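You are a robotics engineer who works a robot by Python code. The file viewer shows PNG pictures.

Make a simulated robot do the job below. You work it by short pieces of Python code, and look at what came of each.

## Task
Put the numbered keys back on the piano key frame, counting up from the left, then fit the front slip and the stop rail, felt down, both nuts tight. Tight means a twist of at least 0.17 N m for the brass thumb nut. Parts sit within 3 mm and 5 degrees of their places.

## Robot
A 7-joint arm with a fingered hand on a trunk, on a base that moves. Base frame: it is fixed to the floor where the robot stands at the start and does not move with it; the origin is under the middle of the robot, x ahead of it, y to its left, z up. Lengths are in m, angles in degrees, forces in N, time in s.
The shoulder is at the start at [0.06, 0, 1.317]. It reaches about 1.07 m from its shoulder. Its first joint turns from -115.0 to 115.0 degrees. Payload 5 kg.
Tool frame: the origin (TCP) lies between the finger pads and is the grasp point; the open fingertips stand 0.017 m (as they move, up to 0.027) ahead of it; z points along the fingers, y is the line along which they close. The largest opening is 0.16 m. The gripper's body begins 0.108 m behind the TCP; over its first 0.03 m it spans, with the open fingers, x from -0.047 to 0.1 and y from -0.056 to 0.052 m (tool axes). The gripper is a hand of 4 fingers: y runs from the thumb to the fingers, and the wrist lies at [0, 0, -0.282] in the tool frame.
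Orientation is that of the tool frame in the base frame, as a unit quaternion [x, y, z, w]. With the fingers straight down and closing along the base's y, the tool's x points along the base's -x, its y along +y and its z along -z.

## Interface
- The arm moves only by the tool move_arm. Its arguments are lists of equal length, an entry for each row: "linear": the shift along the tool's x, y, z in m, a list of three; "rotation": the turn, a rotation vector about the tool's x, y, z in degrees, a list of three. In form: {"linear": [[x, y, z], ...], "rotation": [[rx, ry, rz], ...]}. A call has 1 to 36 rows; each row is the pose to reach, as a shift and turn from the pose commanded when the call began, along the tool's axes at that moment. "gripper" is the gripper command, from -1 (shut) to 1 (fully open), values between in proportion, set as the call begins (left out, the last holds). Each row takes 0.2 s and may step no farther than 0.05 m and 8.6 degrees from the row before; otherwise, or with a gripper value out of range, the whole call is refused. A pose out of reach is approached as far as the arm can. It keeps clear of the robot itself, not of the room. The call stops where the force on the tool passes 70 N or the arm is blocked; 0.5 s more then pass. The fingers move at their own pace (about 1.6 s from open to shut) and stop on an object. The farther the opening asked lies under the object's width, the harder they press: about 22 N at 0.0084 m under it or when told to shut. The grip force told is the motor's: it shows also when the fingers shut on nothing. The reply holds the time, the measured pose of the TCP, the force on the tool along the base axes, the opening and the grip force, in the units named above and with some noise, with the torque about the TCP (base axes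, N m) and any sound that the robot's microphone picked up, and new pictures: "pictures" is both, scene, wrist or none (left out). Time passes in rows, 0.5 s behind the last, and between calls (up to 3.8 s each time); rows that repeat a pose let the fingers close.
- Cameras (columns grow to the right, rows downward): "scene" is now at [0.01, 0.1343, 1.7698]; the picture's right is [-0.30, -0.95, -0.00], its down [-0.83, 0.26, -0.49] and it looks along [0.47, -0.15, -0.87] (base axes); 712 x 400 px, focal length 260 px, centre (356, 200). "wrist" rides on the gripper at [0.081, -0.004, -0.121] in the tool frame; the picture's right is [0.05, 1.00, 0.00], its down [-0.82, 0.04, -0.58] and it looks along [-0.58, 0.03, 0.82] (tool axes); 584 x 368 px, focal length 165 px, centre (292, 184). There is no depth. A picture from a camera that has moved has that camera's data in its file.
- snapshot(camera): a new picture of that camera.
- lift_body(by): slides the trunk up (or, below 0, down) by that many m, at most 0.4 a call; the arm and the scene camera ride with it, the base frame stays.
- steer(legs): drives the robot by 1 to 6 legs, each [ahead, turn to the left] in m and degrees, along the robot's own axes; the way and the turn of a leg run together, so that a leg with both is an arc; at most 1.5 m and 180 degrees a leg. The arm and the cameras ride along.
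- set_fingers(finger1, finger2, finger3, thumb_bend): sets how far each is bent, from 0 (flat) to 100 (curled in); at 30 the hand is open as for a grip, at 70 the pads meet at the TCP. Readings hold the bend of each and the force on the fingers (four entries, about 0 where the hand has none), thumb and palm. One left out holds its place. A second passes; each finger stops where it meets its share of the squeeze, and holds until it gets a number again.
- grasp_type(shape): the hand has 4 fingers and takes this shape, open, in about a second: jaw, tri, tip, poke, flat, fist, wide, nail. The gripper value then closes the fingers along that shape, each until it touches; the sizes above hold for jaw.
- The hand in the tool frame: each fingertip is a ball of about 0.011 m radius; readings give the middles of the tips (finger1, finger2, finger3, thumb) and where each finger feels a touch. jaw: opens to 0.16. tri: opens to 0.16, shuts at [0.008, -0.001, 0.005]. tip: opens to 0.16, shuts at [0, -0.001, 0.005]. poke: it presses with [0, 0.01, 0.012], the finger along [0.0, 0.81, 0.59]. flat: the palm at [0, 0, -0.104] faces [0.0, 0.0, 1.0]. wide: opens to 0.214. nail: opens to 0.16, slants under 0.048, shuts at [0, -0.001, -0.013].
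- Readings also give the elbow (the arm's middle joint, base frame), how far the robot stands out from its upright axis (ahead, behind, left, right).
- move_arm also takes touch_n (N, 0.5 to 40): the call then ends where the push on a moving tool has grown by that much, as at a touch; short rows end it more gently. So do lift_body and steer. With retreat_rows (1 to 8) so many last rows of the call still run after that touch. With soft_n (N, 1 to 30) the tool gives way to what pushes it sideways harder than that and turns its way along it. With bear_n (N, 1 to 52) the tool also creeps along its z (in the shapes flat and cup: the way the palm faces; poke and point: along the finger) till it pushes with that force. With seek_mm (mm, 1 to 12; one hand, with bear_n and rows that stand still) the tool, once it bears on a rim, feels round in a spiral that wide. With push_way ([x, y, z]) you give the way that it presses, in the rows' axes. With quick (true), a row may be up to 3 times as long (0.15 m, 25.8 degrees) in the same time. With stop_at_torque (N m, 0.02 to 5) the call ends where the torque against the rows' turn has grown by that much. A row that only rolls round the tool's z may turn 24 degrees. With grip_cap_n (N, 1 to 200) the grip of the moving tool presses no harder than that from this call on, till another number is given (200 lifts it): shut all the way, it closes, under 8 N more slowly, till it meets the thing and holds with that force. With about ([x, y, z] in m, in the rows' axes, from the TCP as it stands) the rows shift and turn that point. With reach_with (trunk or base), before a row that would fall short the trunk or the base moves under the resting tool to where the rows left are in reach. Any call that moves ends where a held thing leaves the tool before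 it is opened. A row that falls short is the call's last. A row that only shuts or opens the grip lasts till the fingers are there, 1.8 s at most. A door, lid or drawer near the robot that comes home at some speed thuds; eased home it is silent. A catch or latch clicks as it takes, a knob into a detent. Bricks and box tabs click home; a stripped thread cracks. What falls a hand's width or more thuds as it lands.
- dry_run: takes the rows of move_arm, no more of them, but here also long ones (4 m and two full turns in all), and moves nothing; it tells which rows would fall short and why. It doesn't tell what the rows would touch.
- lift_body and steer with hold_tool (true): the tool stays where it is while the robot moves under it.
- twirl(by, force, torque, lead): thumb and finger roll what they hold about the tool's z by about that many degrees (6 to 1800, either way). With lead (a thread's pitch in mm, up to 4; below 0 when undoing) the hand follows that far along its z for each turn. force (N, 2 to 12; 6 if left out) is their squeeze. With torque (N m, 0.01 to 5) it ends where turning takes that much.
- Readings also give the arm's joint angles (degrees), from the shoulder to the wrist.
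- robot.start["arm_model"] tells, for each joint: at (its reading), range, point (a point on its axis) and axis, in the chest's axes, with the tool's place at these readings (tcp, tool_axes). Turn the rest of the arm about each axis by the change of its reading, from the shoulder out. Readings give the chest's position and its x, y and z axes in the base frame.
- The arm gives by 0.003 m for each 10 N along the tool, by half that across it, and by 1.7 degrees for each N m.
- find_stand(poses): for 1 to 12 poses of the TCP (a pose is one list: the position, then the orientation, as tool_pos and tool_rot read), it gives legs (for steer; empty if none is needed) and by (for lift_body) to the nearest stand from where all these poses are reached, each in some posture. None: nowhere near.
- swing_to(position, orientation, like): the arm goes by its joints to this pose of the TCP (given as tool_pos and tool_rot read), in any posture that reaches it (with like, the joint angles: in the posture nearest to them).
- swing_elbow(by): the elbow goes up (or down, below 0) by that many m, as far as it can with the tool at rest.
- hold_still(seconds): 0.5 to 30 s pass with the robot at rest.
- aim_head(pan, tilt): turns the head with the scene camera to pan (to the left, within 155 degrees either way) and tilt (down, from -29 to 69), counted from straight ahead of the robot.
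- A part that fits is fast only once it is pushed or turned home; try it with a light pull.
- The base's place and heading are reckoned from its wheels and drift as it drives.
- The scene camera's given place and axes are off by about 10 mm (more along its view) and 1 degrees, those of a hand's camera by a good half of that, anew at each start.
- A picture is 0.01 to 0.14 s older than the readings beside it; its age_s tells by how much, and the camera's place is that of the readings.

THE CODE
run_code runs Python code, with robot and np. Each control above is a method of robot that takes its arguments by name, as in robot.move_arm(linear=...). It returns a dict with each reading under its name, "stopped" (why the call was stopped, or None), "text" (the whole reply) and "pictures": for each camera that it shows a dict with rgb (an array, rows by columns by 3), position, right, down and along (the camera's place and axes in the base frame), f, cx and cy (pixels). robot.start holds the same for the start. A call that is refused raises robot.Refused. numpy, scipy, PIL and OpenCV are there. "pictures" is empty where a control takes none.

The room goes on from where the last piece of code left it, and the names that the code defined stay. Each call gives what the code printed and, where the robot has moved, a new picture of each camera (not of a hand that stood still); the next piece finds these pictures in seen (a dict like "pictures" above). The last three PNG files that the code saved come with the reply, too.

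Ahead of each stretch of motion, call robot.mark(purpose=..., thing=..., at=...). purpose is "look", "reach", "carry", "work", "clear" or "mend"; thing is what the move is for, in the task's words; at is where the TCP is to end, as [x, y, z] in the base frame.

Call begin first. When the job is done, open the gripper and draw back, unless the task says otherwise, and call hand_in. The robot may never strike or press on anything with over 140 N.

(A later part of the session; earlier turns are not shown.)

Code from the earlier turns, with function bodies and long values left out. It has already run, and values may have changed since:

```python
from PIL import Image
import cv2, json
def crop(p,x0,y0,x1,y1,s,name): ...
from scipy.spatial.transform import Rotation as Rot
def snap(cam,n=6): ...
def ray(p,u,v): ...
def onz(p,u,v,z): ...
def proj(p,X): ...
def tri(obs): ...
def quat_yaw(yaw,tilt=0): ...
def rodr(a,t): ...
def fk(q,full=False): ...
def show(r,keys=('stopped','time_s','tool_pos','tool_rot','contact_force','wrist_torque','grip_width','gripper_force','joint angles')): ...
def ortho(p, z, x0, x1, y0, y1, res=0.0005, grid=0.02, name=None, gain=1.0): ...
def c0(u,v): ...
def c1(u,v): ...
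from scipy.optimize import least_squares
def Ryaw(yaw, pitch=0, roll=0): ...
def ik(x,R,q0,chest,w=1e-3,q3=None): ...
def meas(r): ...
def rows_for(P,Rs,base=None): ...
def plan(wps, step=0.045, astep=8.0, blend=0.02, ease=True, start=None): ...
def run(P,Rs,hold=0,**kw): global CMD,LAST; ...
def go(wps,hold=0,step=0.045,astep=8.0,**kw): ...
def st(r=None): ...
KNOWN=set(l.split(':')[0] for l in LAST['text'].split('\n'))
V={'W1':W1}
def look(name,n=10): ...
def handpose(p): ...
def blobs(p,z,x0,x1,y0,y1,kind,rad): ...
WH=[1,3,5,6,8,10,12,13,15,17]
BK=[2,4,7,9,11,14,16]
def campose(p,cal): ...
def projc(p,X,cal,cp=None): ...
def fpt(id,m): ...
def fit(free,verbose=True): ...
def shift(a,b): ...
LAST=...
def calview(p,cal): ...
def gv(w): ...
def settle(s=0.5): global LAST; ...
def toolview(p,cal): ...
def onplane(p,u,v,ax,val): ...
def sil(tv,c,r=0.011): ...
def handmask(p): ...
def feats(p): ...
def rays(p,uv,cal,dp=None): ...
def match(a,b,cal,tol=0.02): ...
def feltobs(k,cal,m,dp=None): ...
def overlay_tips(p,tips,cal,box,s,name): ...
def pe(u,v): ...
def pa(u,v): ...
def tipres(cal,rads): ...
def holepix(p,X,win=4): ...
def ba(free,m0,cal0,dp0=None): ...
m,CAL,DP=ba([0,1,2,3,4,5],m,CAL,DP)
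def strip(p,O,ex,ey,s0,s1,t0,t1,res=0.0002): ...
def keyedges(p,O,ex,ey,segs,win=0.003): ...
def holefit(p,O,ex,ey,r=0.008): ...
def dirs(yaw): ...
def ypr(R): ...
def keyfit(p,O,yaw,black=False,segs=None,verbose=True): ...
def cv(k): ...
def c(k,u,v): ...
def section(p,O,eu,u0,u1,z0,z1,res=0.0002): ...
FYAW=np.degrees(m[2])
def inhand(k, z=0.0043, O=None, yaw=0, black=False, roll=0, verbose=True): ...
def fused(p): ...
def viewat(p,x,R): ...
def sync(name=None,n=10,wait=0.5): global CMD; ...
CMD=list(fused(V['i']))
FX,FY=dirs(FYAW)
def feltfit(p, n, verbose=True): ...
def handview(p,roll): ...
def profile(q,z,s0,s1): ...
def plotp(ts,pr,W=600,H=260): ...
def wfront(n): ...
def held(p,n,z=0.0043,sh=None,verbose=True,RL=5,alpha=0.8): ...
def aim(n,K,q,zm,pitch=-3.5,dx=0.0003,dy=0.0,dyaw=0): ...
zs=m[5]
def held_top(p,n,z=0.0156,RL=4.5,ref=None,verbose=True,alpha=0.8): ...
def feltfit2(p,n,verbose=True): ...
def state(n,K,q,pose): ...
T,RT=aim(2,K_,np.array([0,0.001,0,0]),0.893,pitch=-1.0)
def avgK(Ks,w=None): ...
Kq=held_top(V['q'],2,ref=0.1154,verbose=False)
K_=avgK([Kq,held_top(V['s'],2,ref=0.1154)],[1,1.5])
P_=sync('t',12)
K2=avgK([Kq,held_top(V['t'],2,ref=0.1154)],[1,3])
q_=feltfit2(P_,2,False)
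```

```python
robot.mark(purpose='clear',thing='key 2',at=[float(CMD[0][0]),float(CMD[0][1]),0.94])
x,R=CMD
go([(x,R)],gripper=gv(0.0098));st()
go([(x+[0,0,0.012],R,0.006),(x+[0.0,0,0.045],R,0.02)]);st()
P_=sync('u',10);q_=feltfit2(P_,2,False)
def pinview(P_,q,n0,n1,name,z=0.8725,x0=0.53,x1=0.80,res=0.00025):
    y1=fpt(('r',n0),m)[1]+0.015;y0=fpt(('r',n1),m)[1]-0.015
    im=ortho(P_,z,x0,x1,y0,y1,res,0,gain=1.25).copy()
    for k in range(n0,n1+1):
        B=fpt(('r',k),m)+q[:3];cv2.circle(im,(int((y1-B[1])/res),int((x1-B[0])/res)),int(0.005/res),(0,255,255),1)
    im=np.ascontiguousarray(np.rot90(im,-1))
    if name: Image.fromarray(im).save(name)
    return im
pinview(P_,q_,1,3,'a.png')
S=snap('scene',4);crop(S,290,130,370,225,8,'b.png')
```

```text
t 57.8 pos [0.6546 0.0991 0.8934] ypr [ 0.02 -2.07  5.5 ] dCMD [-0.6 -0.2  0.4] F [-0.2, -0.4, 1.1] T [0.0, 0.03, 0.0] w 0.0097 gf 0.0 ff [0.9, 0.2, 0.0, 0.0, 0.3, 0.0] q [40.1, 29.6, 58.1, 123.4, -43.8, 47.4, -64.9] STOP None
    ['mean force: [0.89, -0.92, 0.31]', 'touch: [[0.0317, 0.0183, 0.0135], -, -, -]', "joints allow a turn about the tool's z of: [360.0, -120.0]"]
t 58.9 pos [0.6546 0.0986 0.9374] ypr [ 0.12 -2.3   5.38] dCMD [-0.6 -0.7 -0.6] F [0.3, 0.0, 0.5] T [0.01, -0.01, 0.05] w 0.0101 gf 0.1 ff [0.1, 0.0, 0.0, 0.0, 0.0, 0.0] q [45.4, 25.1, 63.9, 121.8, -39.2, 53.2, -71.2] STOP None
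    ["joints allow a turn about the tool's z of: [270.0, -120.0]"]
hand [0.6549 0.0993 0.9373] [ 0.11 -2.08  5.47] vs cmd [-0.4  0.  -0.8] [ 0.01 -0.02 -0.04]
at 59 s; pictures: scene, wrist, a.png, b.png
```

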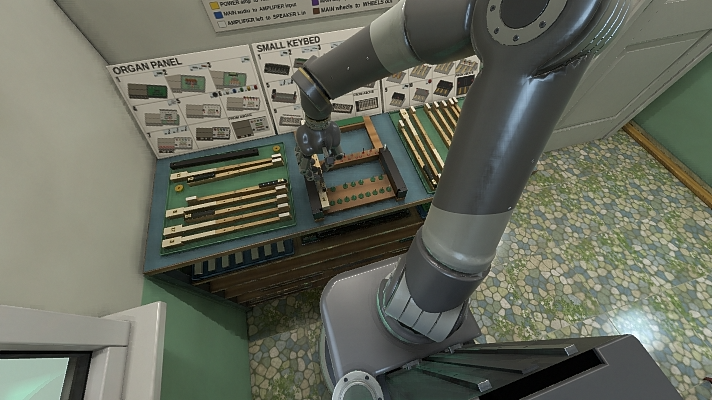

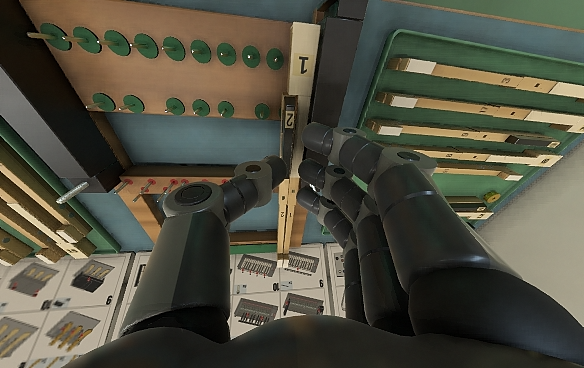

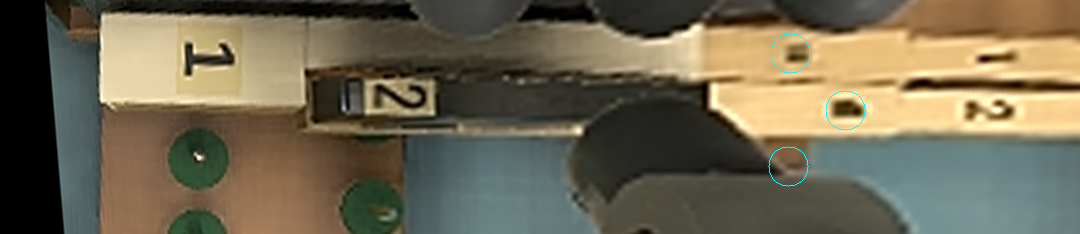

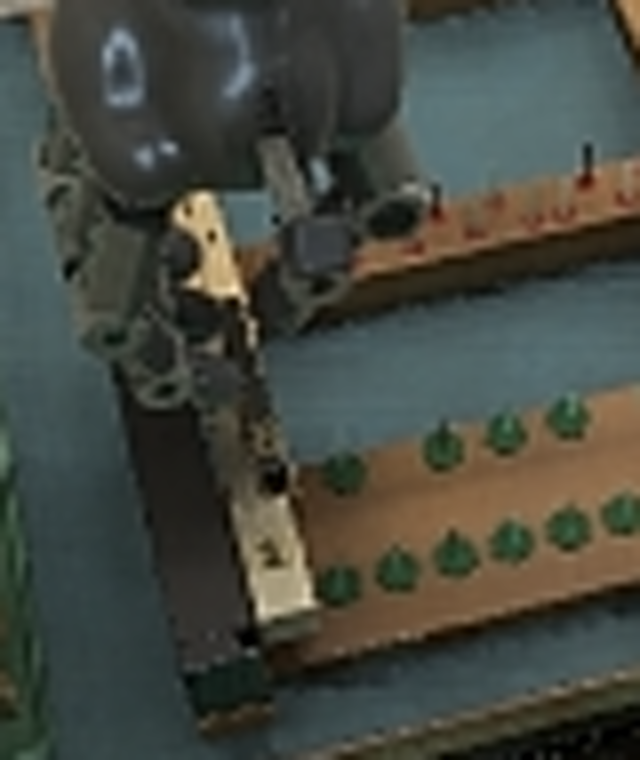

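```python
RL=4.5
KEY={}
for n,(x,y,yaw) in {3:(0.5826,0.4173,-92.7),17:(0.617,0.4155,-92.7),9:(0.651,0.399,-92.7),8:(0.6859,0.4115,-92.7),4:(0.796,0.392,-92.7),12:(0.8241,0.405,-93),16:(0.7135,0.3385,87.2)}.items(): KEY[n]=(np.array([x,y,0.8415]),yaw)
for n,(x,y,yaw) in {14:(0.665,-0.2505,-0.3),15:(0.742,-0.284,178.5),10:(0.712,-0.319,-1.5),13:(0.710,-0.386,-1.2),7:(0.723,-0.419,-1.3),5:(0.706,-0.4525,-1.5),11:(0.722,-0.4855,-1.5),6:(0.713,-0.5065,-1.2)}.items(): KEY[n]=(np.array([x,y,0.843]),yaw)
def soff(n): return 0.055 if n in BK else 0.069
def kfit(p,n,verbose=True):
    O,yaw=KEY[n];wf=wfront(n)
    sg=[(-0.034,-0.005,wf),(0.005,0.012,wf),(0.018,0.14,0.0101)] if n in BK else [(-0.06,-0.005,wf),(0.005,0.026,wf),(0.031,0.155,0.0101)]
    O2,y2,info=keyfit(p,O,yaw,segs=sg,verbose=verbose)
    if abs(y2-yaw)>90: y2+=360*np.sign(yaw-y2)
    return O2,y2,info
def approach(n,via,zpre=0.869,w=0.0135):
    O,yaw=KEY[n];ex,ey=dirs(yaw);G=O+ex*soff(n)
    robot.mark(purpose='reach',thing='key %d'%n,at=[float(G[0]),float(G[1]),0.847])
    R=Ryaw(yaw,0,RL)
    go(via+[((G[0],G[1],zpre+0.02),R),((G[0],G[1],zpre),R,0.02)],gripper=gv(w))
    p=sync('pre%d'%n,10);O2,y2,info=kfit(p,n);print('moved',np.round((O2-O)*1000,1),round(y2-yaw,2))
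    ok=info['n'][1]>12 and info['rms']<0.45 and np.linalg.norm(O2-O)<0.006 and abs(info['hole'][0])<0.6
    if ok: KEY[n]=(O2,y2)
    return p,ok
GZ={}
def grasp(n,z=0.8472,dy=0.0,cap=12,touch=3.5):
    O,yaw=KEY[n];ex,ey=dirs(yaw);G=O+ex*soff(n)+ey*dy;R=Ryaw(yaw,0,RL)
    go([((G[0],G[1],0.861),R,0.005),((G[0],G[1],z),R)],step=0.005,touch_n=touch);st()
    if LAST['stopped'] and CMD[0][2]>z+0.002: print('HIGH');return False
    return close(n,cap)
def close(n,cap=12):
    go([tuple(CMD)],gripper=-1,grip_cap_n=cap);st()
    p=sync('grip%d'%n,6,wait=0);GZ[n]=CMD[0][2]-KEY[n][0][2];print('depth',GZ[n])
    ff=LAST['finger forces'];return min(ff[:3])>1.5 and ff[4]>6 and 0.005<LAST['grip_width']<0.0105
P_,ok=approach(3,[((0.64,0.16,0.945),Ryaw(-22,0,RL))])
if ok: print(grasp(3))
crop(V.get('grip3',V['pre3']),212,0,372,280,3.2,'a.png')
```

```text
hand [0.5799 0.3484 0.871 ] [-92.92   0.2    4.45] vs cmd [ 0.6 -0.   2. ] [-0.22  0.2  -0.05]
key [0.5845 0.4171 0.8415] -92.826 {'n': (17, 35), 'rms': 0.25, 'wf': 13.13, 'wr': 10.39, 'hole': array([0.02, 5.27, 3.92]), 'dark': 0.23}
moved [ 1.9 -0.2  0. ] -0.13
t 64.4 pos [0.5821 0.3498 0.8477] ypr [-92.84  -0.13   4.62] dCMD [1.  1.6 0.5] F [0.2, -0.7, 3.4] T [0.01, 0.02, 0.01] w 0.0138 gf 0.0 ff [0.6, 0.1, 0.1, 0.1, 2.3, 0.0] q [-19.7, 32.7, 31.4, 114.0, -44.6, 45.4, 63.5] STOP None
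    ['touch: [[0.0315, 0.0328, 0.006], -, -, [0.0002, -0.0263, 0.0104]]', "joints allow a turn about the tool's z of: [220.0, -250.0]"]
t 65.3 pos [0.5817 0.3491 0.8465] ypr [-92.84  -0.13   4.62] dCMD [ 0.6  0.9 -0.7] F [-0.2, 0.7, 0.1] T [0.0, 0.02, 0.0] w 0.0081 gf 12.2 ff [3.4, 3.0, 3.6, 0.1, 9.9, 0.1] q [-19.8, 32.8, 31.3, 114.0, -44.7, 45.3, 63.6] STOP None
    ['mean force: [0.12, -0.07, 1.17]', 'touch: [[0.0299, 0.0039, 0.005], [-0.0001, 0.005, 0.005], [-0.0297, 0.0059, 0.0049], [0.0012, -0.0055, 0.0061]]', "joints allow a turn about the tool's z of: [220.0, -250.0]"]
hand [0.5818 0.3495 0.8464] [-92.83  -0.22   4.61] vs cmd [ 0.6  1.3 -0.8] [-0.01 -0.22  0.11]
depth 0.0049197172976716
True
at 65 s; pictures: scene, wrist, a.png
```

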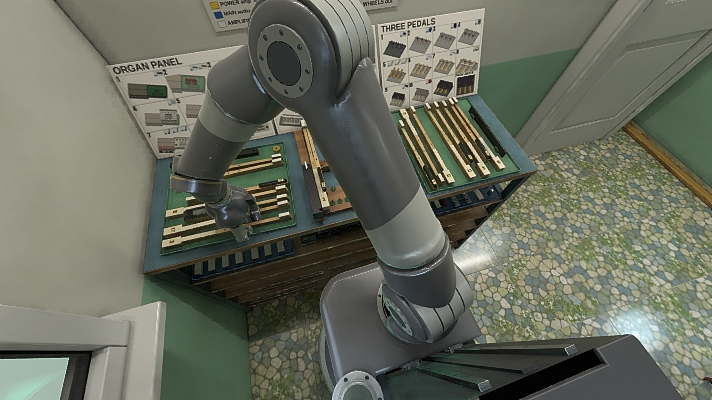

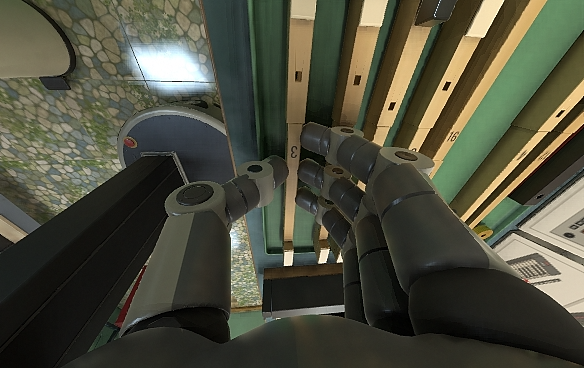

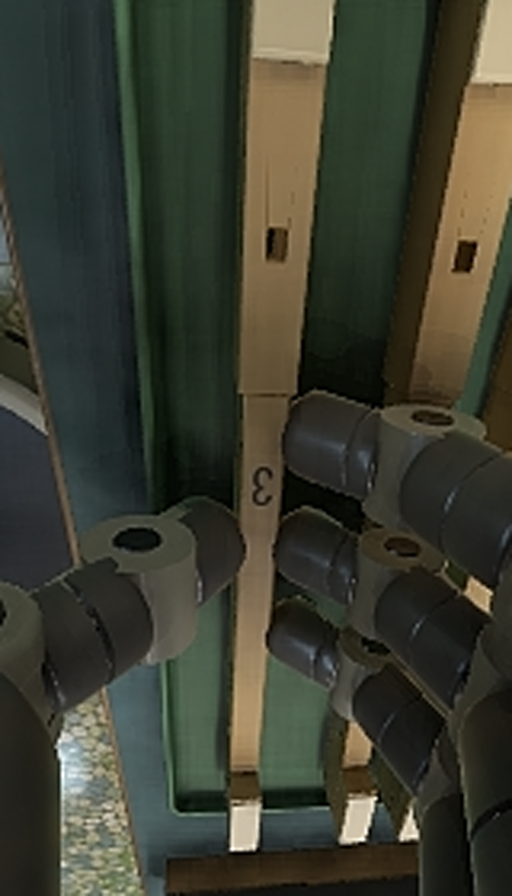

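```python
QN=np.array([0.0002,0.0012,0,0])
def measure(n,name,verbose=True,wait=0.5):
    global P_,K_,q_
    P_=sync(name,12,wait);K_=held(V[name],n,z=GZ[n],RL=RL,verbose=verbose);q=feltfit(P_,n,False)
    if q is None: print('NO FELTS');q=QN
    q_=q;print('  frame',np.round(q[:3]*1000,2),round(np.degrees(q[3]),2));return state(n,K_,q_,CMD)
def carry(n,pitch=-3.5,mid=None):
    K=held(V['grip%d'%n],n,z=GZ[n],RL=RL);T,RT=aim(n,K,QN,zs+0.045,pitch)
    robot.mark(purpose='carry',thing='key %d'%n,at=[float(T[0]),float(T[1]),0.895])
    x,R=CMD;y0=KEY[n][1];yT=ypr(RT)[0];side=np.sign(x[1]-T[1])
    def at(f,z,fr):
        p=x+(T-x)*f;p[2]=z;return p,Ryaw(y0+(yT-y0)*fr,pitch*fr,RL)
    wp=[(x+[0,0,0.012],R,0.008),(x+[0,0,0.05],R,0.025),(*at(0.08,0.94,0.08),0.035),at(0.25,0.955,0.3)]+(mid or [])+[at(0.9,0.955,1.0),(T,RT,0.02)]
    go(wp,step=0.045,astep=7.5);st()
    return measure(n,'over%d'%n)
s_=carry(3)
if abs(s_[0])<0.004 and abs(s_[1])<0.004:
    go([aim(3,K_,q_,zs+0.030)],step=0.006);s_=measure(3,'near3')
crop(V['near3'],212,0,372,280,3.2,'a.png')
```

```text
held: hole s -68.1 top -0.02 bottom 0.37 yaw 0.38 roll 1.2 nR 20 21 nL 15 12 res -0.05 0.05 -0.01 -0.1 hole [5.6 4.2] -0.21
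t 69.4 pos [0.7939 0.0782 0.9262] ypr [-1.47 -3.29  3.14] dCMD [ 0.6 -3.4 -1.2] F [0.1, 0.1, -1.0] T [-0.03, -0.06, 0.0] w 0.008 gf 12.2 ff [3.6, 2.9, 3.5, 0.1, 9.9, 0.1] q [29.3, 39.6, 49.3, 97.5, -50.5, 64.0, -74.8] STOP None
    ['touch: [[0.03, 0.0047, 0.0045], [0.0, 0.006, 0.0046], [-0.0299, 0.0049, 0.0048], [0.0, -0.0069, 0.0051]]', "joints allow a turn about the tool's z of: [360.0, -100.0]"]
hand [0.7938 0.0789 0.9259] [-1.41 -3.38  3.2 ] vs cmd [ 0.5 -2.6 -1.5] [-0.04  0.13 -0.17]
held: hole s -68.4 top 0.18 bottom -0.18 yaw 0.24 roll -1.0 nR 20 21 nL 15 12 res -0.04 0.07 0.08 -0.09 hole [5.4 4.1] 0.25
  frame [0.05 1.23 0.02] -0.02
  mouth vs pin: along 0.65 across -3.21 above seat 43.6 | yaw -0.16 pitch -3.38 roll -2.35 | front across -2.79, above rest 35.0
hand [0.7932 0.083  0.9138] [-1.16 -3.87  5.74] vs cmd [-0.2  1.7  1.4] [ 0.09 -0.38  0.19]
held: hole s -68.4 top -0.59 bottom -1.06 yaw 0.86 roll -1.4 nR 20 19 nL 15 12 res 0.04 -0.11 0.01 0.01 hole [5.4 4.2] -0.49
  frame [0.25 1.59 0.02] -0.02
  mouth vs pin: along 0.06 across 0.40 above seat 30.9 | yaw 0.70 pitch -3.89 roll -0.20 | front across -1.41, above rest 20.9
at 71 s; pictures: scene, wrist, a.png
```

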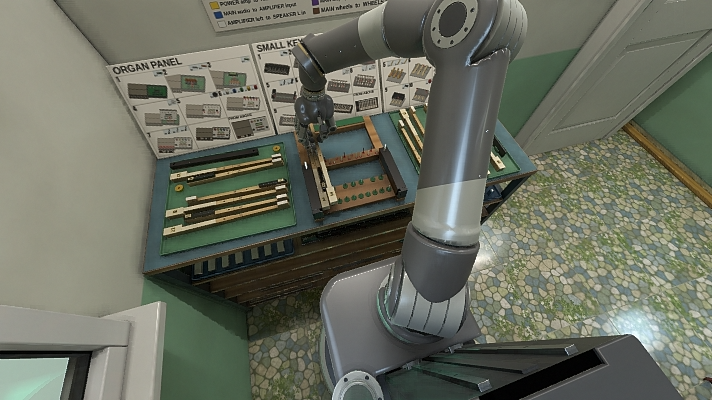

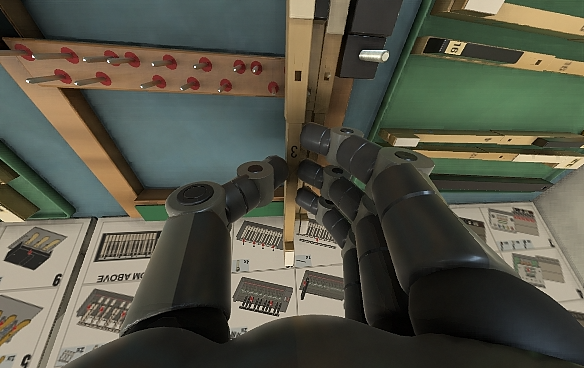

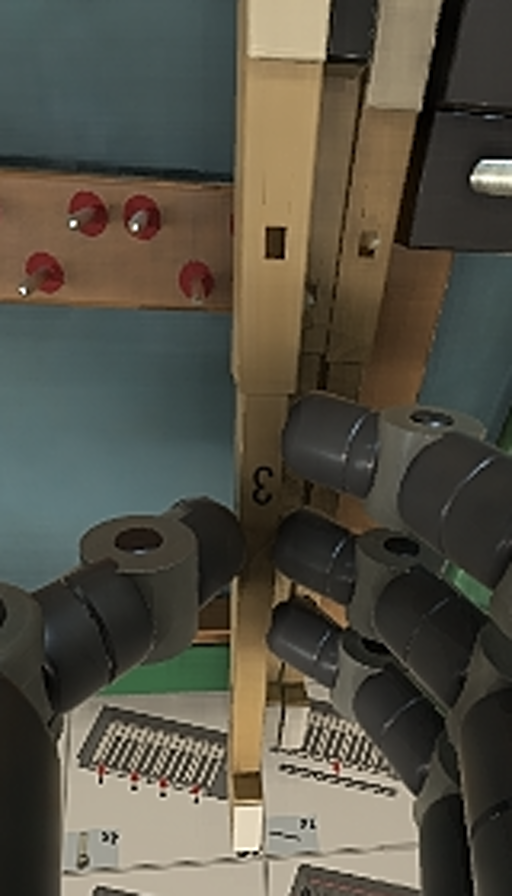

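```python
def insert(n,zend=0.011,pitch=-3.5,touch=3):
    h0=state(n,K_,q_,CMD)[2]
    go([aim(n,K_,q_,zs+min(h0,0.029),pitch),aim(n,K_,q_,zs+0.0275,pitch),aim(n,K_,q_,zs+zend,pitch)],step=0.003,astep=0.4,touch_n=touch);st()
    s=measure(n,'in%d'%n);st();return s
s_=insert(3,0.012)
crop(V['in3'],212,0,372,280,3.2,'a.png')
```

```text
mouth vs pin: along 0.06 across 0.40 above seat 30.9 | yaw 0.70 pitch -3.89 roll -0.20 | front across -1.41, above rest 20.9
t 73.3 pos [0.7938 0.082  0.8954] ypr [-1.66 -3.13  6.13] dCMD [0.2 0.3 0.9] F [-0.8, -0.4, -1.0] T [0.03, -0.05, -0.01] w 0.0077 gf 12.6 ff [3.3, 3.5, 3.0, 0.1, 9.8, 0.1] q [30.0, 42.5, 48.9, 98.9, -49.5, 59.0, -73.5] STOP None
    ['touch: [[0.0307, 0.0037, 0.0048], [0.0005, 0.0053, 0.005], [-0.0298, 0.0052, 0.005], [-0.0001, -0.0064, 0.0049]]', "joints allow a turn about the tool's z of: [360.0, -100.0]"]
hand [0.7936 0.0822 0.8952] [-1.64 -3.13  6.02] vs cmd [0.  0.5 0.8] [0.21 0.34 0.09]
held: hole s -68.4 top -0.65 bottom -0.83 yaw 0.82 roll -0.5 nR 20 21 nL 15 12 res 0.04 0.07 0.08 -0.07 hole [5.4 4. ] -0.43
  frame [0.3  1.39 0.35] 0.01
  mouth vs pin: along 0.05 across 0.74 above seat 12.9 | yaw 0.16 pitch -3.16 roll 0.94 | front across 0.34, above rest 4.8
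t 73.8 pos [0.7937 0.0819 0.8953] ypr [-1.66 -3.13  6.13] dCMD [ 0.1 -0.3  0.1] F [0.6, 0.1, -0.2] T [0.0, -0.02, 0.03] w 0.0077 gf 11.9 ff [3.3, 3.5, 3.1, 0.0, 9.8, 0.0] q [30.0, 42.5, 48.9, 98.9, -49.5, 59.0, -73.5] STOP None
    ['mean force: [0.24, -0.29, -0.64]', 'touch: [[0.03, 0.0046, 0.0044], [0.0001, 0.0056, 0.0052], [-0.0299, 0.0048, 0.0047], [-0.0003, -0.006, 0.0052]]']
at 74 s; pictures: scene, wrist, a.png
```

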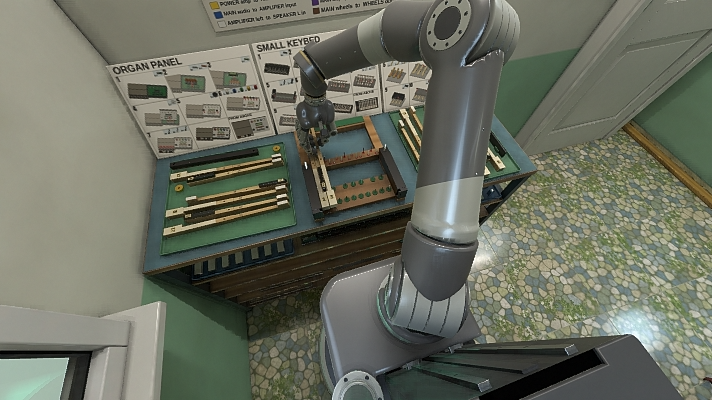

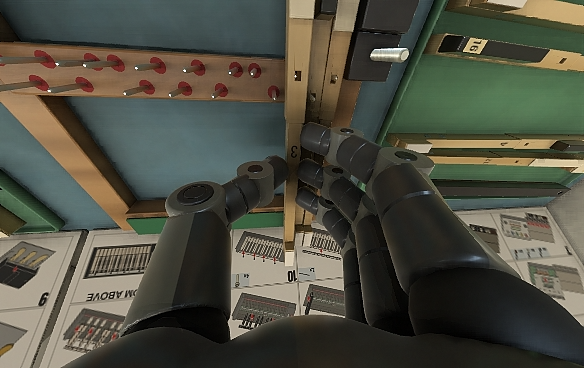

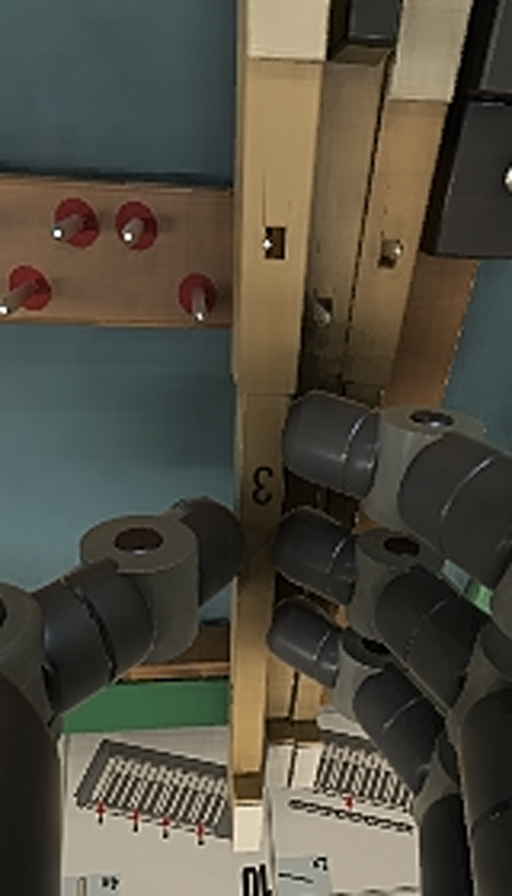

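```python
def release(n,w=0.0135,up=0.035):
    x,R=CMD
    robot.mark(purpose='clear',thing='key %d'%n,at=[float(x[0]),float(x[1]),float(x[2]+up)])
    go([(x,R)],gripper=gv(w));st()
    go([(x+[0,0,0.01],R,0.008),(x+[0,0,up],Ryaw(ypr(R)[0],-1.5,RL),0.02)])
    p=sync('out%d'%n,10,wait=0);q=feltfit(p,n,False)
    if q is None: q=QN
    a=pinview(p,q,max(1,n-3),min(17,n+1),None,x0=0.675,x1=0.93,res=0.0003)
    S=snap('scene',3);b=cv2.resize(S['rgb'][115:225,295:415],None,fx=7,fy=7,interpolation=cv2.INTER_CUBIC)
    W=max(a.shape[1],b.shape[1]);pad=lambda im:np.pad(im,((0,0),(0,W-im.shape[1]),(0,0)))
    Image.fromarray(np.vstack([pad(a),pad(b[330:])])).save('a.png')
x,R=CMD
go([(x+[0,0,-0.004],R)],step=0.002,touch_n=3);st()
release(3)
```

```text
t 74.9 pos [0.7943 0.083  0.8927] ypr [-1.66 -3.13  6.01] dCMD [0. 0. 0.] F [0.6, -0.5, 1.0] T [0.04, 0.04, -0.05] w 0.0077 gf 11.8 ff [4.9, 3.6, 3.1, 0.0, 10.1, 0.1] q [29.9, 42.7, 48.7, 98.8, -49.5, 58.9, -73.4] STOP stopped in row 2: the force on the tool changed by as much as was asked; the commanded pose now lies on the row's line, as far along as the tool got
    ['touch: [[0.0321, 0.0058, 0.0086], [-0.0003, 0.0054, 0.0052], [-0.0299, 0.0041, 0.0053], [-0.0004, -0.0062, 0.0048]]', "joints allow a turn about the tool's z of: [360.0, -110.0]", "stopped in row 2: the force on the tool changed by as much as was asked; the commanded pose now lies on the row's line, as far along as the tool got"]
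t 75.9 pos [0.7942 0.083  0.8926] ypr [-1.66 -3.13  6.01] dCMD [-0.1  0.  -0.1] F [-0.3, 0.3, 0.0] T [-0.02, 0.0, 0.04] w 0.0117 gf 0.0 ff [0.2, 0.1, 0.1, 0.1, 0.0, 0.1] q [29.9, 42.7, 48.7, 98.8, -49.5, 58.9, -73.4] STOP None
    ['mean force: [0.11, -0.1, 0.27]', "joints allow a turn about the tool's z of: [360.0, -110.0]"]
hand [0.7932 0.0824 0.9275] [-2.   -1.6   4.39] vs cmd [-1.1 -0.6 -0.2] [-0.35 -0.1  -0.11]
at 77 s; pictures: scene, wrist, a.png
```

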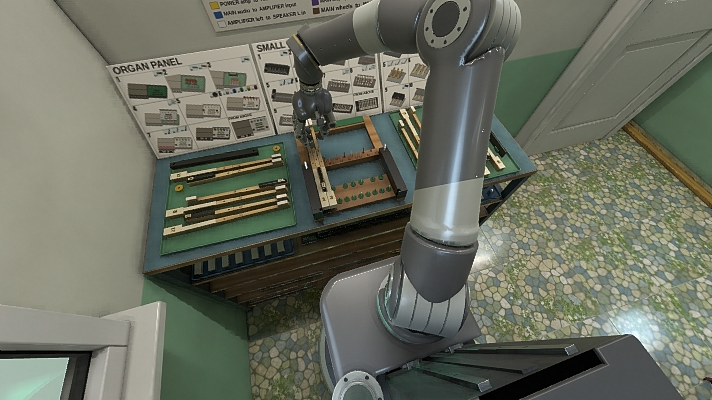

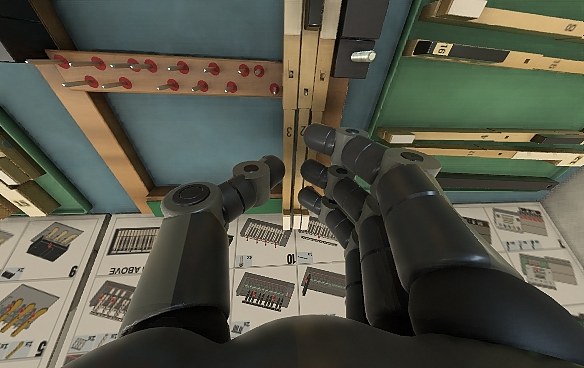

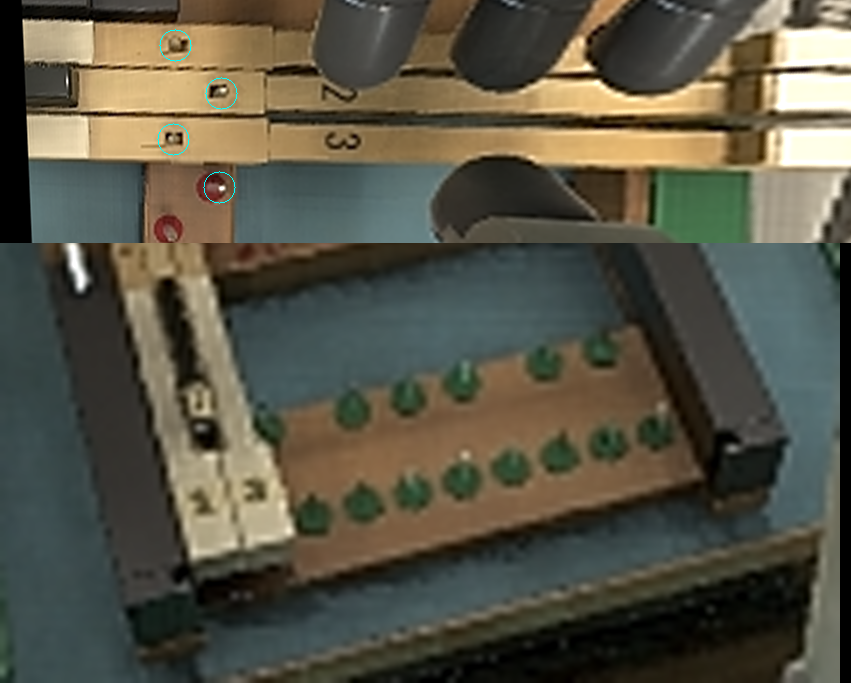

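```python
q=viewat(V['out3'],*V['out3']['pose'])
P_,ok=approach(4,[((0.793,0.13,0.945),Ryaw(-17,0,RL)),((0.793,0.27,0.935),Ryaw(-75,0,RL))],zpre=0.872)
O12,Y12,_=keyfit(P_,KEY[12][0],-93,segs=[(-0.03,-0.005,0.0124),(0.005,0.026,0.0124)])
print(ok);ortho(P_,0.8415,0.74,0.90,0.19,0.45,0.0003,0.02,'a.png')
```

```text
hand [0.7915 0.335  0.8748] [-92.63  -0.04   4.47] vs cmd [-1.9 -2.1  2.8] [ 0.07 -0.04 -0.03]
key [0.7956 0.3927 0.8415] -91.043 {'n': (12, 41), 'rms': 0.13, 'wf': 13.2, 'wr': 10.19, 'hole': array([0.16, 5.28, 4.11]), 'dark': 0.29}
moved [-0.4  0.7  0. ] 1.66
key [0.8227 0.405  0.8415] -92.793 {'n': (15, 0), 'rms': 0.16, 'wf': 12.44, 'wr': None, 'hole': array([-0.  ,  5.31,  4.42]), 'dark': 0.32}
True
at 80 s; pictures: scene, wrist, a.png
```

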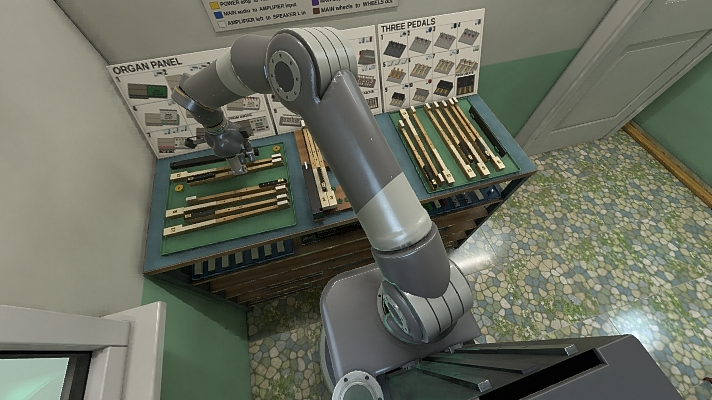

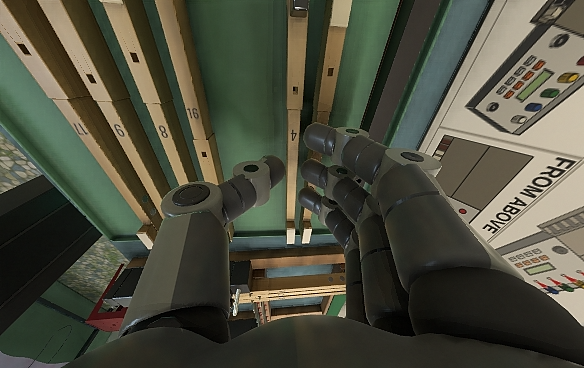

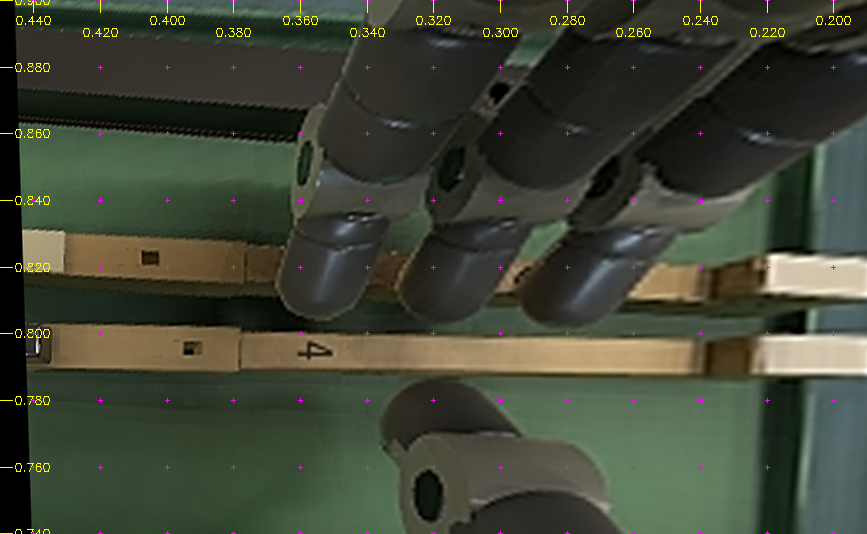

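```python
def scoop(n,off,drag,zlow=0.852):
    O,yaw=KEY[n];ex,ey=dirs(yaw);G=O+ex*soff(n)+ey*off;R=Ryaw(yaw,0,RL)
    go([((G[0],G[1],0.863),R,0.005),((G[0],G[1],zlow),R)],step=0.003,touch_n=2.5);st()
    x,R=CMD
    go([(x+ey*drag+[0,0,-0.0005],R)],step=0.004);st()
    KEY[n]=(O+ey*drag*0.85,yaw);p=sync('sc%d'%n,10);O2,y2,info=kfit(p,n);print('moved',np.round((O2-O)*1000,1),round(y2-yaw,2));KEY[n]=(O2,y2);return p
P_=scoop(4,-0.0044,-0.013)
O12,Y12,_=keyfit(P_,O12,-93,segs=[(-0.03,-0.005,0.0124),(0.005,0.026,0.0124)])
crop(V['sc4'],212,0,372,280,3.2,'a.png')
```

```text
t 82.2 pos [0.7916 0.34   0.8577] ypr [-91.05   0.04   4.38] dCMD [0. 0. 0.] F [-0.3, -0.3, 0.4] T [0.01, 0.0, -0.03] w 0.0137 gf 0.0 ff [0.0, 0.1, 0.1, 0.0, 0.0, 0.0] q [-14.2, 49.4, 27.6, 79.6, -46.0, 63.3, 33.3] STOP stopped in row 6: the force on the tool changed by as much as was asked; the commanded pose now lies on the row's line, as far along as the tool got
    ["joints allow a turn about the tool's z of: [220.0, -210.0]", "stopped in row 6: the force on the tool changed by as much as was asked; the commanded pose now lies on the row's line, as far along as the tool got"]
t 83.2 pos [0.7785 0.3399 0.86  ] ypr [-91.05   0.12   4.46] dCMD [-0.1 -0.3  2.8] F [0.8, 1.2, 0.1] T [0.0, -0.02, 0.0] w 0.0138 gf 0.0 ff [0.3, 0.1, 0.0, 0.0, 0.0, 0.0] q [-14.1, 47.7, 27.8, 82.8, -45.5, 61.6, 35.0] STOP None
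    ["joints allow a turn about the tool's z of: [220.0, -210.0]"]
hand [0.7784 0.339  0.8592] [-91.04   0.07   4.41] vs cmd [-0.2 -1.2  2. ] [0.01 0.03 0.03]
key [0.7845 0.3929 0.8415] -91.043 {'n': (0, 0), 'rms': nan, 'wf': None, 'wr': None, 'hole': array([-2.19,  9.  ,  3.18]), 'dark': 0.41}
moved [-11.    0.3   0. ] 0.0
key [0.8239 0.4045 0.8415] -93.099 {'n': (13, 0), 'rms': 0.23, 'wf': 12.37, 'wr': None, 'hole': array([0.04, 5.53, 4.41]), 'dark': 0.17}
at 84 s; pictures: scene, wrist, a.png
```

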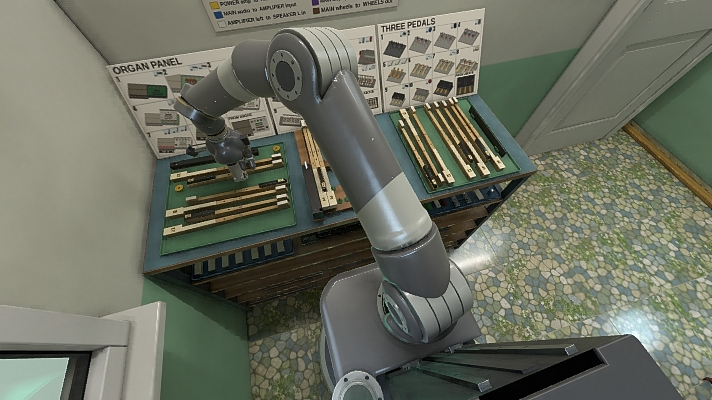

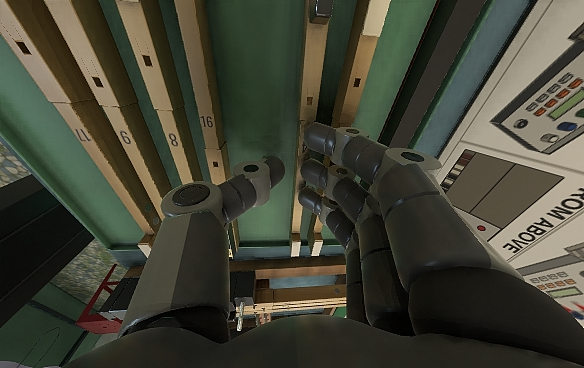

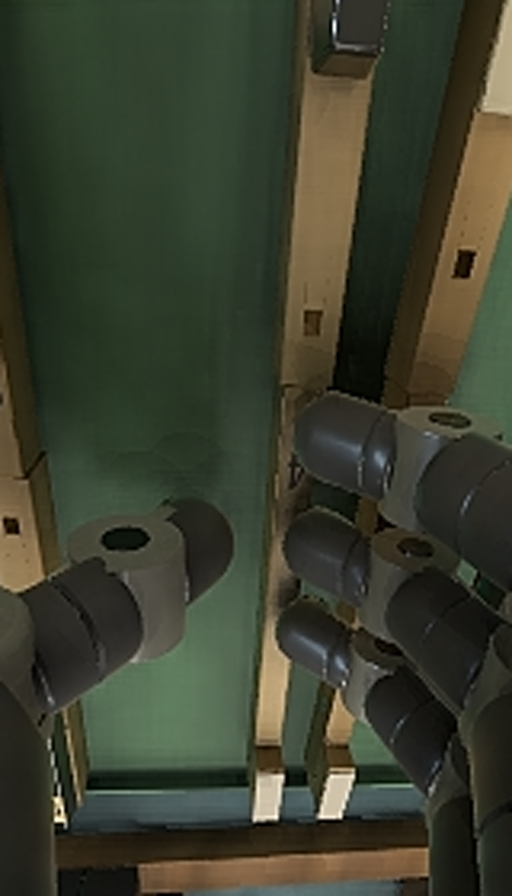

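```python
X=onz(P_,212+313/3.2,322/3.2,0.8415);print(X)
O4,Y4,_=keyfit(P_,X,-91,segs=[(-0.034,-0.005,0.0131),(0.11,0.14,0.0101)])
ex,ey=dirs(Y4);G=O4+ex*0.055;print(G,CMD[0],'key 12 there',O12+dirs(Y12)[0]*0.067)
```

```text
[0.7905 0.3919 0.8415]
key [0.7904 0.3913 0.8415] -90.981 {'n': (10, 10), 'rms': 0.08, 'wf': 13.16, 'wr': 10.42, 'hole': array([0.2 , 6.23, 4.64]), 'dark': 0.5}
[0.7894 0.3363 0.8415] [0.7784 0.339  0.8592] key 12 there [0.8203 0.3376 0.8415]
at 84 s; pictures: none, as the robot has not moved
```

```python
x,R=CMD;R=Ryaw(Y4,0,RL)
O4n=O4-ey*0.0055;G=O4n+ex*0.055
go([(x-ey*0.0055+[0,0,-0.001],R),((G[0]-0.004,G[1],0.858),R),((G[0]-0.0015,G[1],0.8535),R)],step=0.004,touch_n=5);st()
P_=sync('sc4',10)
X=onz(P_,*holepix(P_,O4n,5),0.8415);print(X);KEY[4]=(X,Y4);O4,Y4,_=kfit(P_,4);KEY[4]=(O4,Y4);print(O4+dirs(Y4)[0]*0.055)
crop(V['sc4'],212,0,372,280,3.2,'a.png')
```

```text
t 85.2 pos [0.7771 0.338  0.8603] ypr [-90.89   0.12   4.94] dCMD [0. 0. 0.] F [0.5, 1.3, 2.5] T [-0.02, -0.05, -0.03] w 0.0125 gf 0.0 ff [0.3, 0.2, 1.5, 0.1, 0.0, 0.1] q [-14.1, 47.6, 27.6, 83.0, -45.5, 61.1, 35.1] STOP stopped in row 5: the force on the tool changed by as much as was asked; the commanded pose now lies on the row's line, as far along as the tool got
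    ['touch: [-, [0.0002, 0.0136, 0.0173], [-0.0299, 0.0142, 0.0155], -]', "joints allow a turn about the tool's z of: [220.0, -210.0]", "stopped in row 5: the force on the tool changed by as much as was asked; the commanded pose now lies on the row's line, as far along as the tool got"]
hand [0.7787 0.3366 0.858 ] [-90.91   0.14   4.73] vs cmd [ 1.6 -1.4 -2.3] [-0.02  0.03 -0.22]
[0.7857 0.3923 0.8415]
key [0.786  0.3915 0.8415] -90.824 {'n': (12, 26), 'rms': 0.23, 'wf': 13.06, 'wr': 10.05, 'hole': array([0.16, 5.73, 4.56]), 'dark': 0.4}
[0.7852 0.3365 0.8415]
at 86 s; pictures: scene, wrist, a.png
```

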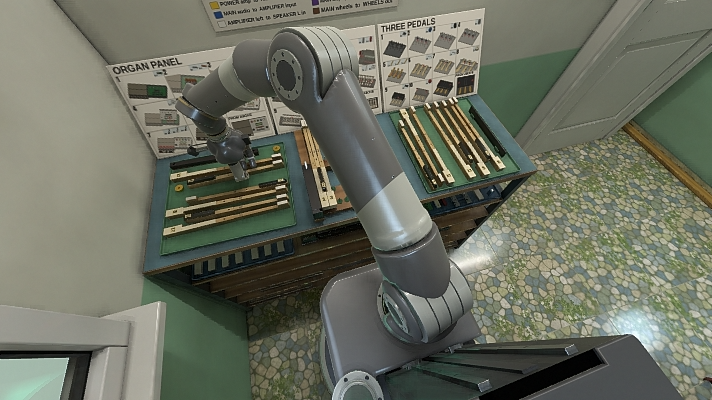

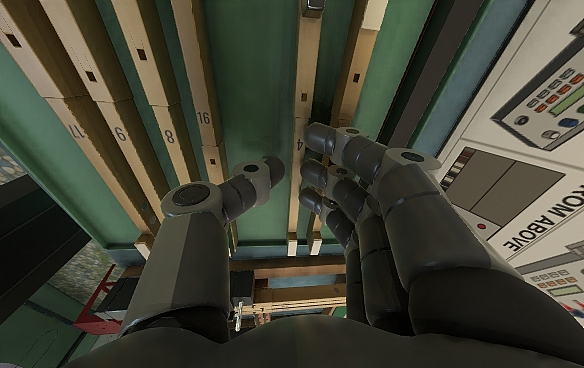

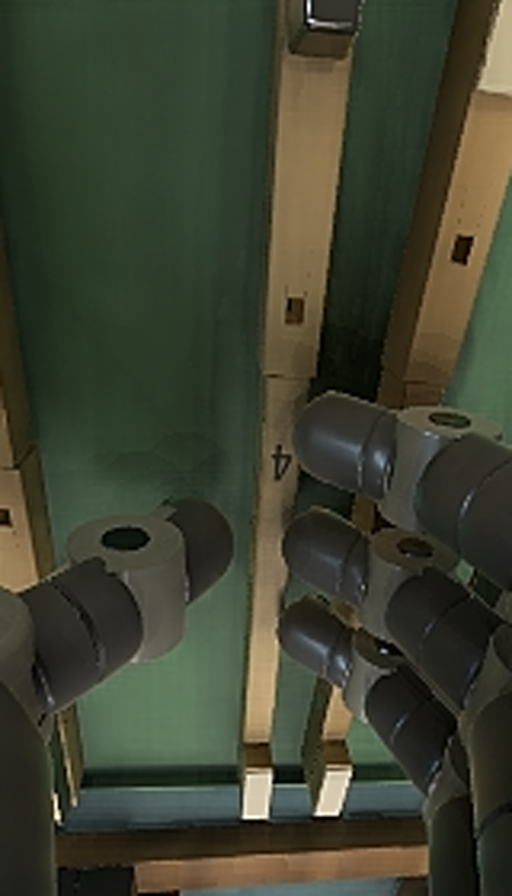

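```python
def grasp(n,z=0.8472,dy=0.0,cap=12,touch=5,ztop=0.861):
    O,yaw=KEY[n];ex,ey=dirs(yaw);G=O+ex*soff(n)+ey*dy;R=Ryaw(yaw,0,RL)
    go([((G[0],G[1],ztop),R,0.005),((G[0],G[1],z),R)],step=0.005,touch_n=touch);st()
    if LAST['stopped'] and CMD[0][2]>z+0.002: print('HIGH');return False
    return close(n,cap)
def st(r=None):
    r=r or LAST;p,R=meas(r)
    tl=[l for l in r['text'].split('\n') if l.split(':')[0] not in KNOWN and not l.startswith(('joints allow','stopped'))]
    print('t',r['time_s'],p,np.round(ypr(R),1),'F',r['contact_force'],'w',r['grip_width'],'ff',r['finger forces'],'STOP '+r['stopped'][:60] if r['stopped'] else '',' '.join(tl))
PIT=lambda n:-4.5 if n in BK else -3.5
def carry(n,mid=None):
    pitch=PIT(n);K=held(V['grip%d'%n],n,z=GZ[n],RL=RL)
    e=(Ryaw(0,0,RL)*K[1]).as_euler('ZYX',degrees=True);K=(K[0],Ryaw(0,0,RL).inv()*Rot.from_euler('ZYX',[e[0],0,-0.5],degrees=True))
    T,RT=aim(n,K,QN,zs+0.047,pitch)
    robot.mark(purpose='carry',thing='key %d'%n,at=[float(T[0]),float(T[1]),0.894])
    x,R=CMD;y0=KEY[n][1];yT=ypr(RT)[0]
    def at(f,z,fr):
        p=x+(T-x)*f;p[2]=z;return p,Ryaw(y0+(yT-y0)*fr,pitch*fr,RL)
    wp=[(x+[0,0,0.012],R,0.008),(x+[0,0,0.05],R,0.025),(*at(0.08,0.94,0.08),0.035),at(0.25,0.957,0.3)]+(mid or [])+[at(0.88,0.957,1.0),(T+[0,0,0.012],RT,0.02),(T,RT,0.012)]
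    go(wp,step=0.045,astep=7.5);st()
    return measure(n,'over%d'%n)
def lower(n):
    go([aim(n,K_,q_,zs+0.038,PIT(n),dy=-0.0003),aim(n,K_,q_,zs+0.0305,PIT(n))],step=0.005);return measure(n,'near%d'%n)
def insert(n,zend=None,touch=4):
    pitch=PIT(n);h0=state(n,K_,q_,CMD)[2];zend=zend or (0.012 if n in BK else 0.011)
    go([aim(n,K_,q_,zs+min(h0,0.029),pitch),aim(n,K_,q_,zs+0.0275,pitch),aim(n,K_,q_,zs+zend,pitch)],step=0.003,astep=0.4,touch_n=touch);st()
    s=measure(n,'in%d'%n);st();return s
ok=grasp(4,ztop=0.859)
if ok:
    s_=carry(4)
    if abs(s_[0])<0.005 and abs(s_[1])<0.005: s_=lower(4)
crop(V.get('near4',V['sc4']),212,0,372,280,2.6,'a.png')
```

```text
t 87.2 [0.7842 0.3367 0.8478] [-90.9  -0.4   4.5] F [0.1, -0.8, 0.9] w 0.0133 ff [0.0, 0.0, 0.7, 0.2, 0.0, 0.1]  touch: [-, -, [-0.0301, 0.0328, 0.006], -]
t 88.3 [0.7838 0.3376 0.8473] [-90.9  -0.4   4.5] F [0.1, -0.2, 0.7] w 0.0075 ff [3.2, 3.0, 3.4, 0.1, 9.7, 0.0]  mean force: [0.04, 0.12, 0.21] touch: [[0.0298, 0.0057, 0.0056], [0.0002, 0.0056, 0.0054], [-0.0297, 0.0055, 0.0049], [0.0004, -0.0046, 0.0047]]
hand [0.7843 0.3368 0.8464] [-90.95  -0.29   4.51] vs cmd [-0.9  0.3 -0.8] [-0.13 -0.29  0.01]
depth 0.004892062369885819
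held: hole s -54.5 top 1.48 bottom 2.02 yaw -0.39 roll 1.6 nR 20 21 nL 15 12 res -0.02 0.01 -0.04 -0.03 hole [5.7 4.5] 1.35
t 92.6 [0.7936 0.0665 0.9299] [-0.5 -4.3  5. ] F [-0.1, 0.1, -0.3] w 0.0075 ff [3.5, 2.9, 3.6, 0.0, 9.9, 0.0]  touch: [[0.0293, 0.0057, 0.0056], [-0.0001, 0.0048, 0.0059], [-0.0295, 0.0046, 0.0047], [0.001, -0.0056, 0.0045]]
hand [0.7934 0.0659 0.93  ] [-0.53 -4.38  4.95] vs cmd [0.4 0.1 0.5] [ 0.07  0.12 -0.02]
held: hole s -54.6 top 0.73 bottom 0.32 yaw 0.09 roll -1.2 nR 21 20 nL 12 12 res 0.09 -0.09 -0.02 0.03 hole [5.5 4.2] 0.77
  frame [0.08 1.   0.03] 0.04
  mouth vs pin: along 0.70 across -1.51 above seat 47.6 | yaw 0.52 pitch -4.38 roll -0.76 | front across -2.50, above rest 39.1
hand [0.7948 0.0664 0.9128] [-0.66 -4.59  5.89] vs cmd [ 1.8 -0.2 -0.2] [ 0.38 -0.1   0.18]
held: hole s -54.6 top 0.73 bottom 0.46 yaw 0.08 roll -0.8 nR 20 20 nL 14 12 res 0.06 -0.1 0.0 0.04 hole [5.6 4.2] 0.75
  frame [ 0.13  1.39 -0.56] 0.03
  mouth vs pin: along 2.17 across -0.75 above seat 30.8 | yaw 0.38 pitch -4.60 roll 0.58 | front across -1.48, above rest 22.0
at 95 s; pictures: scene, wrist, a.png
```

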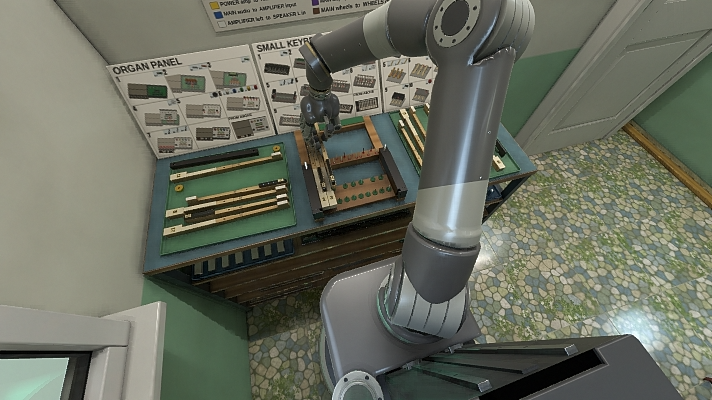

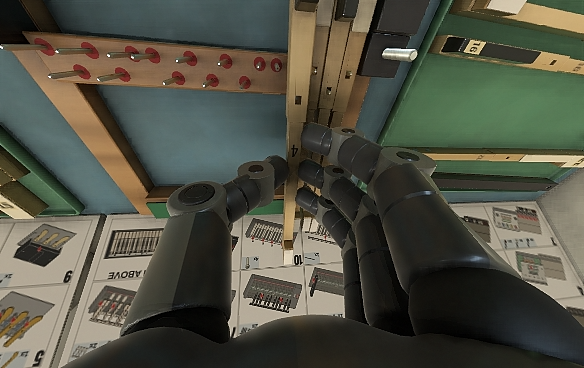

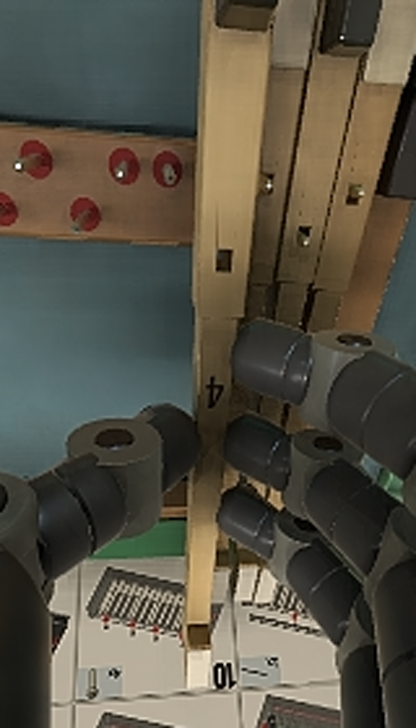

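```python
def seated_ok(n,s): return s[2]<0.0145 and abs(s[1])<0.0013 and abs(s[0])<0.002 and abs(s[3][0])<0.6
s_=insert(4)
crop(V['in4'],242,20,352,200,3,'b.png')
if seated_ok(4,s_): release(4)
```

```text
mouth vs pin: along 2.17 across -0.75 above seat 30.8 | yaw 0.38 pitch -4.60 roll 0.58 | front across -1.48, above rest 22.0
t 96.6 [0.7934 0.0666 0.895 ] [-1.2 -4.5  5.4] F [-0.2, -0.5, -0.4] w 0.0072 ff [4.0, 3.0, 3.5, 0.0, 10.7, 0.1]  touch: [[0.0303, 0.0046, 0.0051], [0.0004, 0.0054, 0.0053], [-0.0302, 0.0056, 0.0062], [0.0001, -0.0055, 0.0046]]
hand [0.7933 0.0667 0.8952] [-1.23 -4.53  5.44] vs cmd [ 0.3 -0.4  1.3] [-0.18 -0.03  0.13]
held: hole s -54.5 top 0.61 bottom 0.47 yaw 0.12 roll -0.4 nR 20 21 nL 15 12 res 0.06 -0.03 0.01 0.04 hole [5.6 4.2] 0.74
  frame [ 0.47  1.01 -0.17] -0.03
  mouth vs pin: along 0.34 across 0.23 above seat 12.9 | yaw -0.10 pitch -4.53 roll 0.51 | front across 0.42, above rest 4.2
t 97.1 [0.7934 0.0666 0.8948] [-1.2 -4.5  5.4] F [-0.3, -0.2, 0.4] w 0.0072 ff [4.0, 3.1, 3.6, 0.0, 10.7, 0.0]  mean force: [0.38, -0.2, -0.46] touch: [[0.0302, 0.0048, 0.0058], [0.0004, 0.005, 0.0045], [-0.0306, 0.0053, 0.0062], [-0.0003, -0.0048, 0.0049]]
t 98.2 [0.7933 0.0665 0.8951] [-1.2 -4.5  5.4] F [-0.2, -0.4, -0.2] w 0.0123 ff [0.1, 0.0, 0.0, 0.0, 0.0, 0.1]  mean force: [0.35, -0.02, -0.38]
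hand [0.7924 0.0674 0.9298] [-1.4  -1.24  4.28] vs cmd [-0.9  0.8 -0.4] [-0.17  0.26 -0.22]
at 99 s; pictures: scene, wrist, b.png, a.png
```

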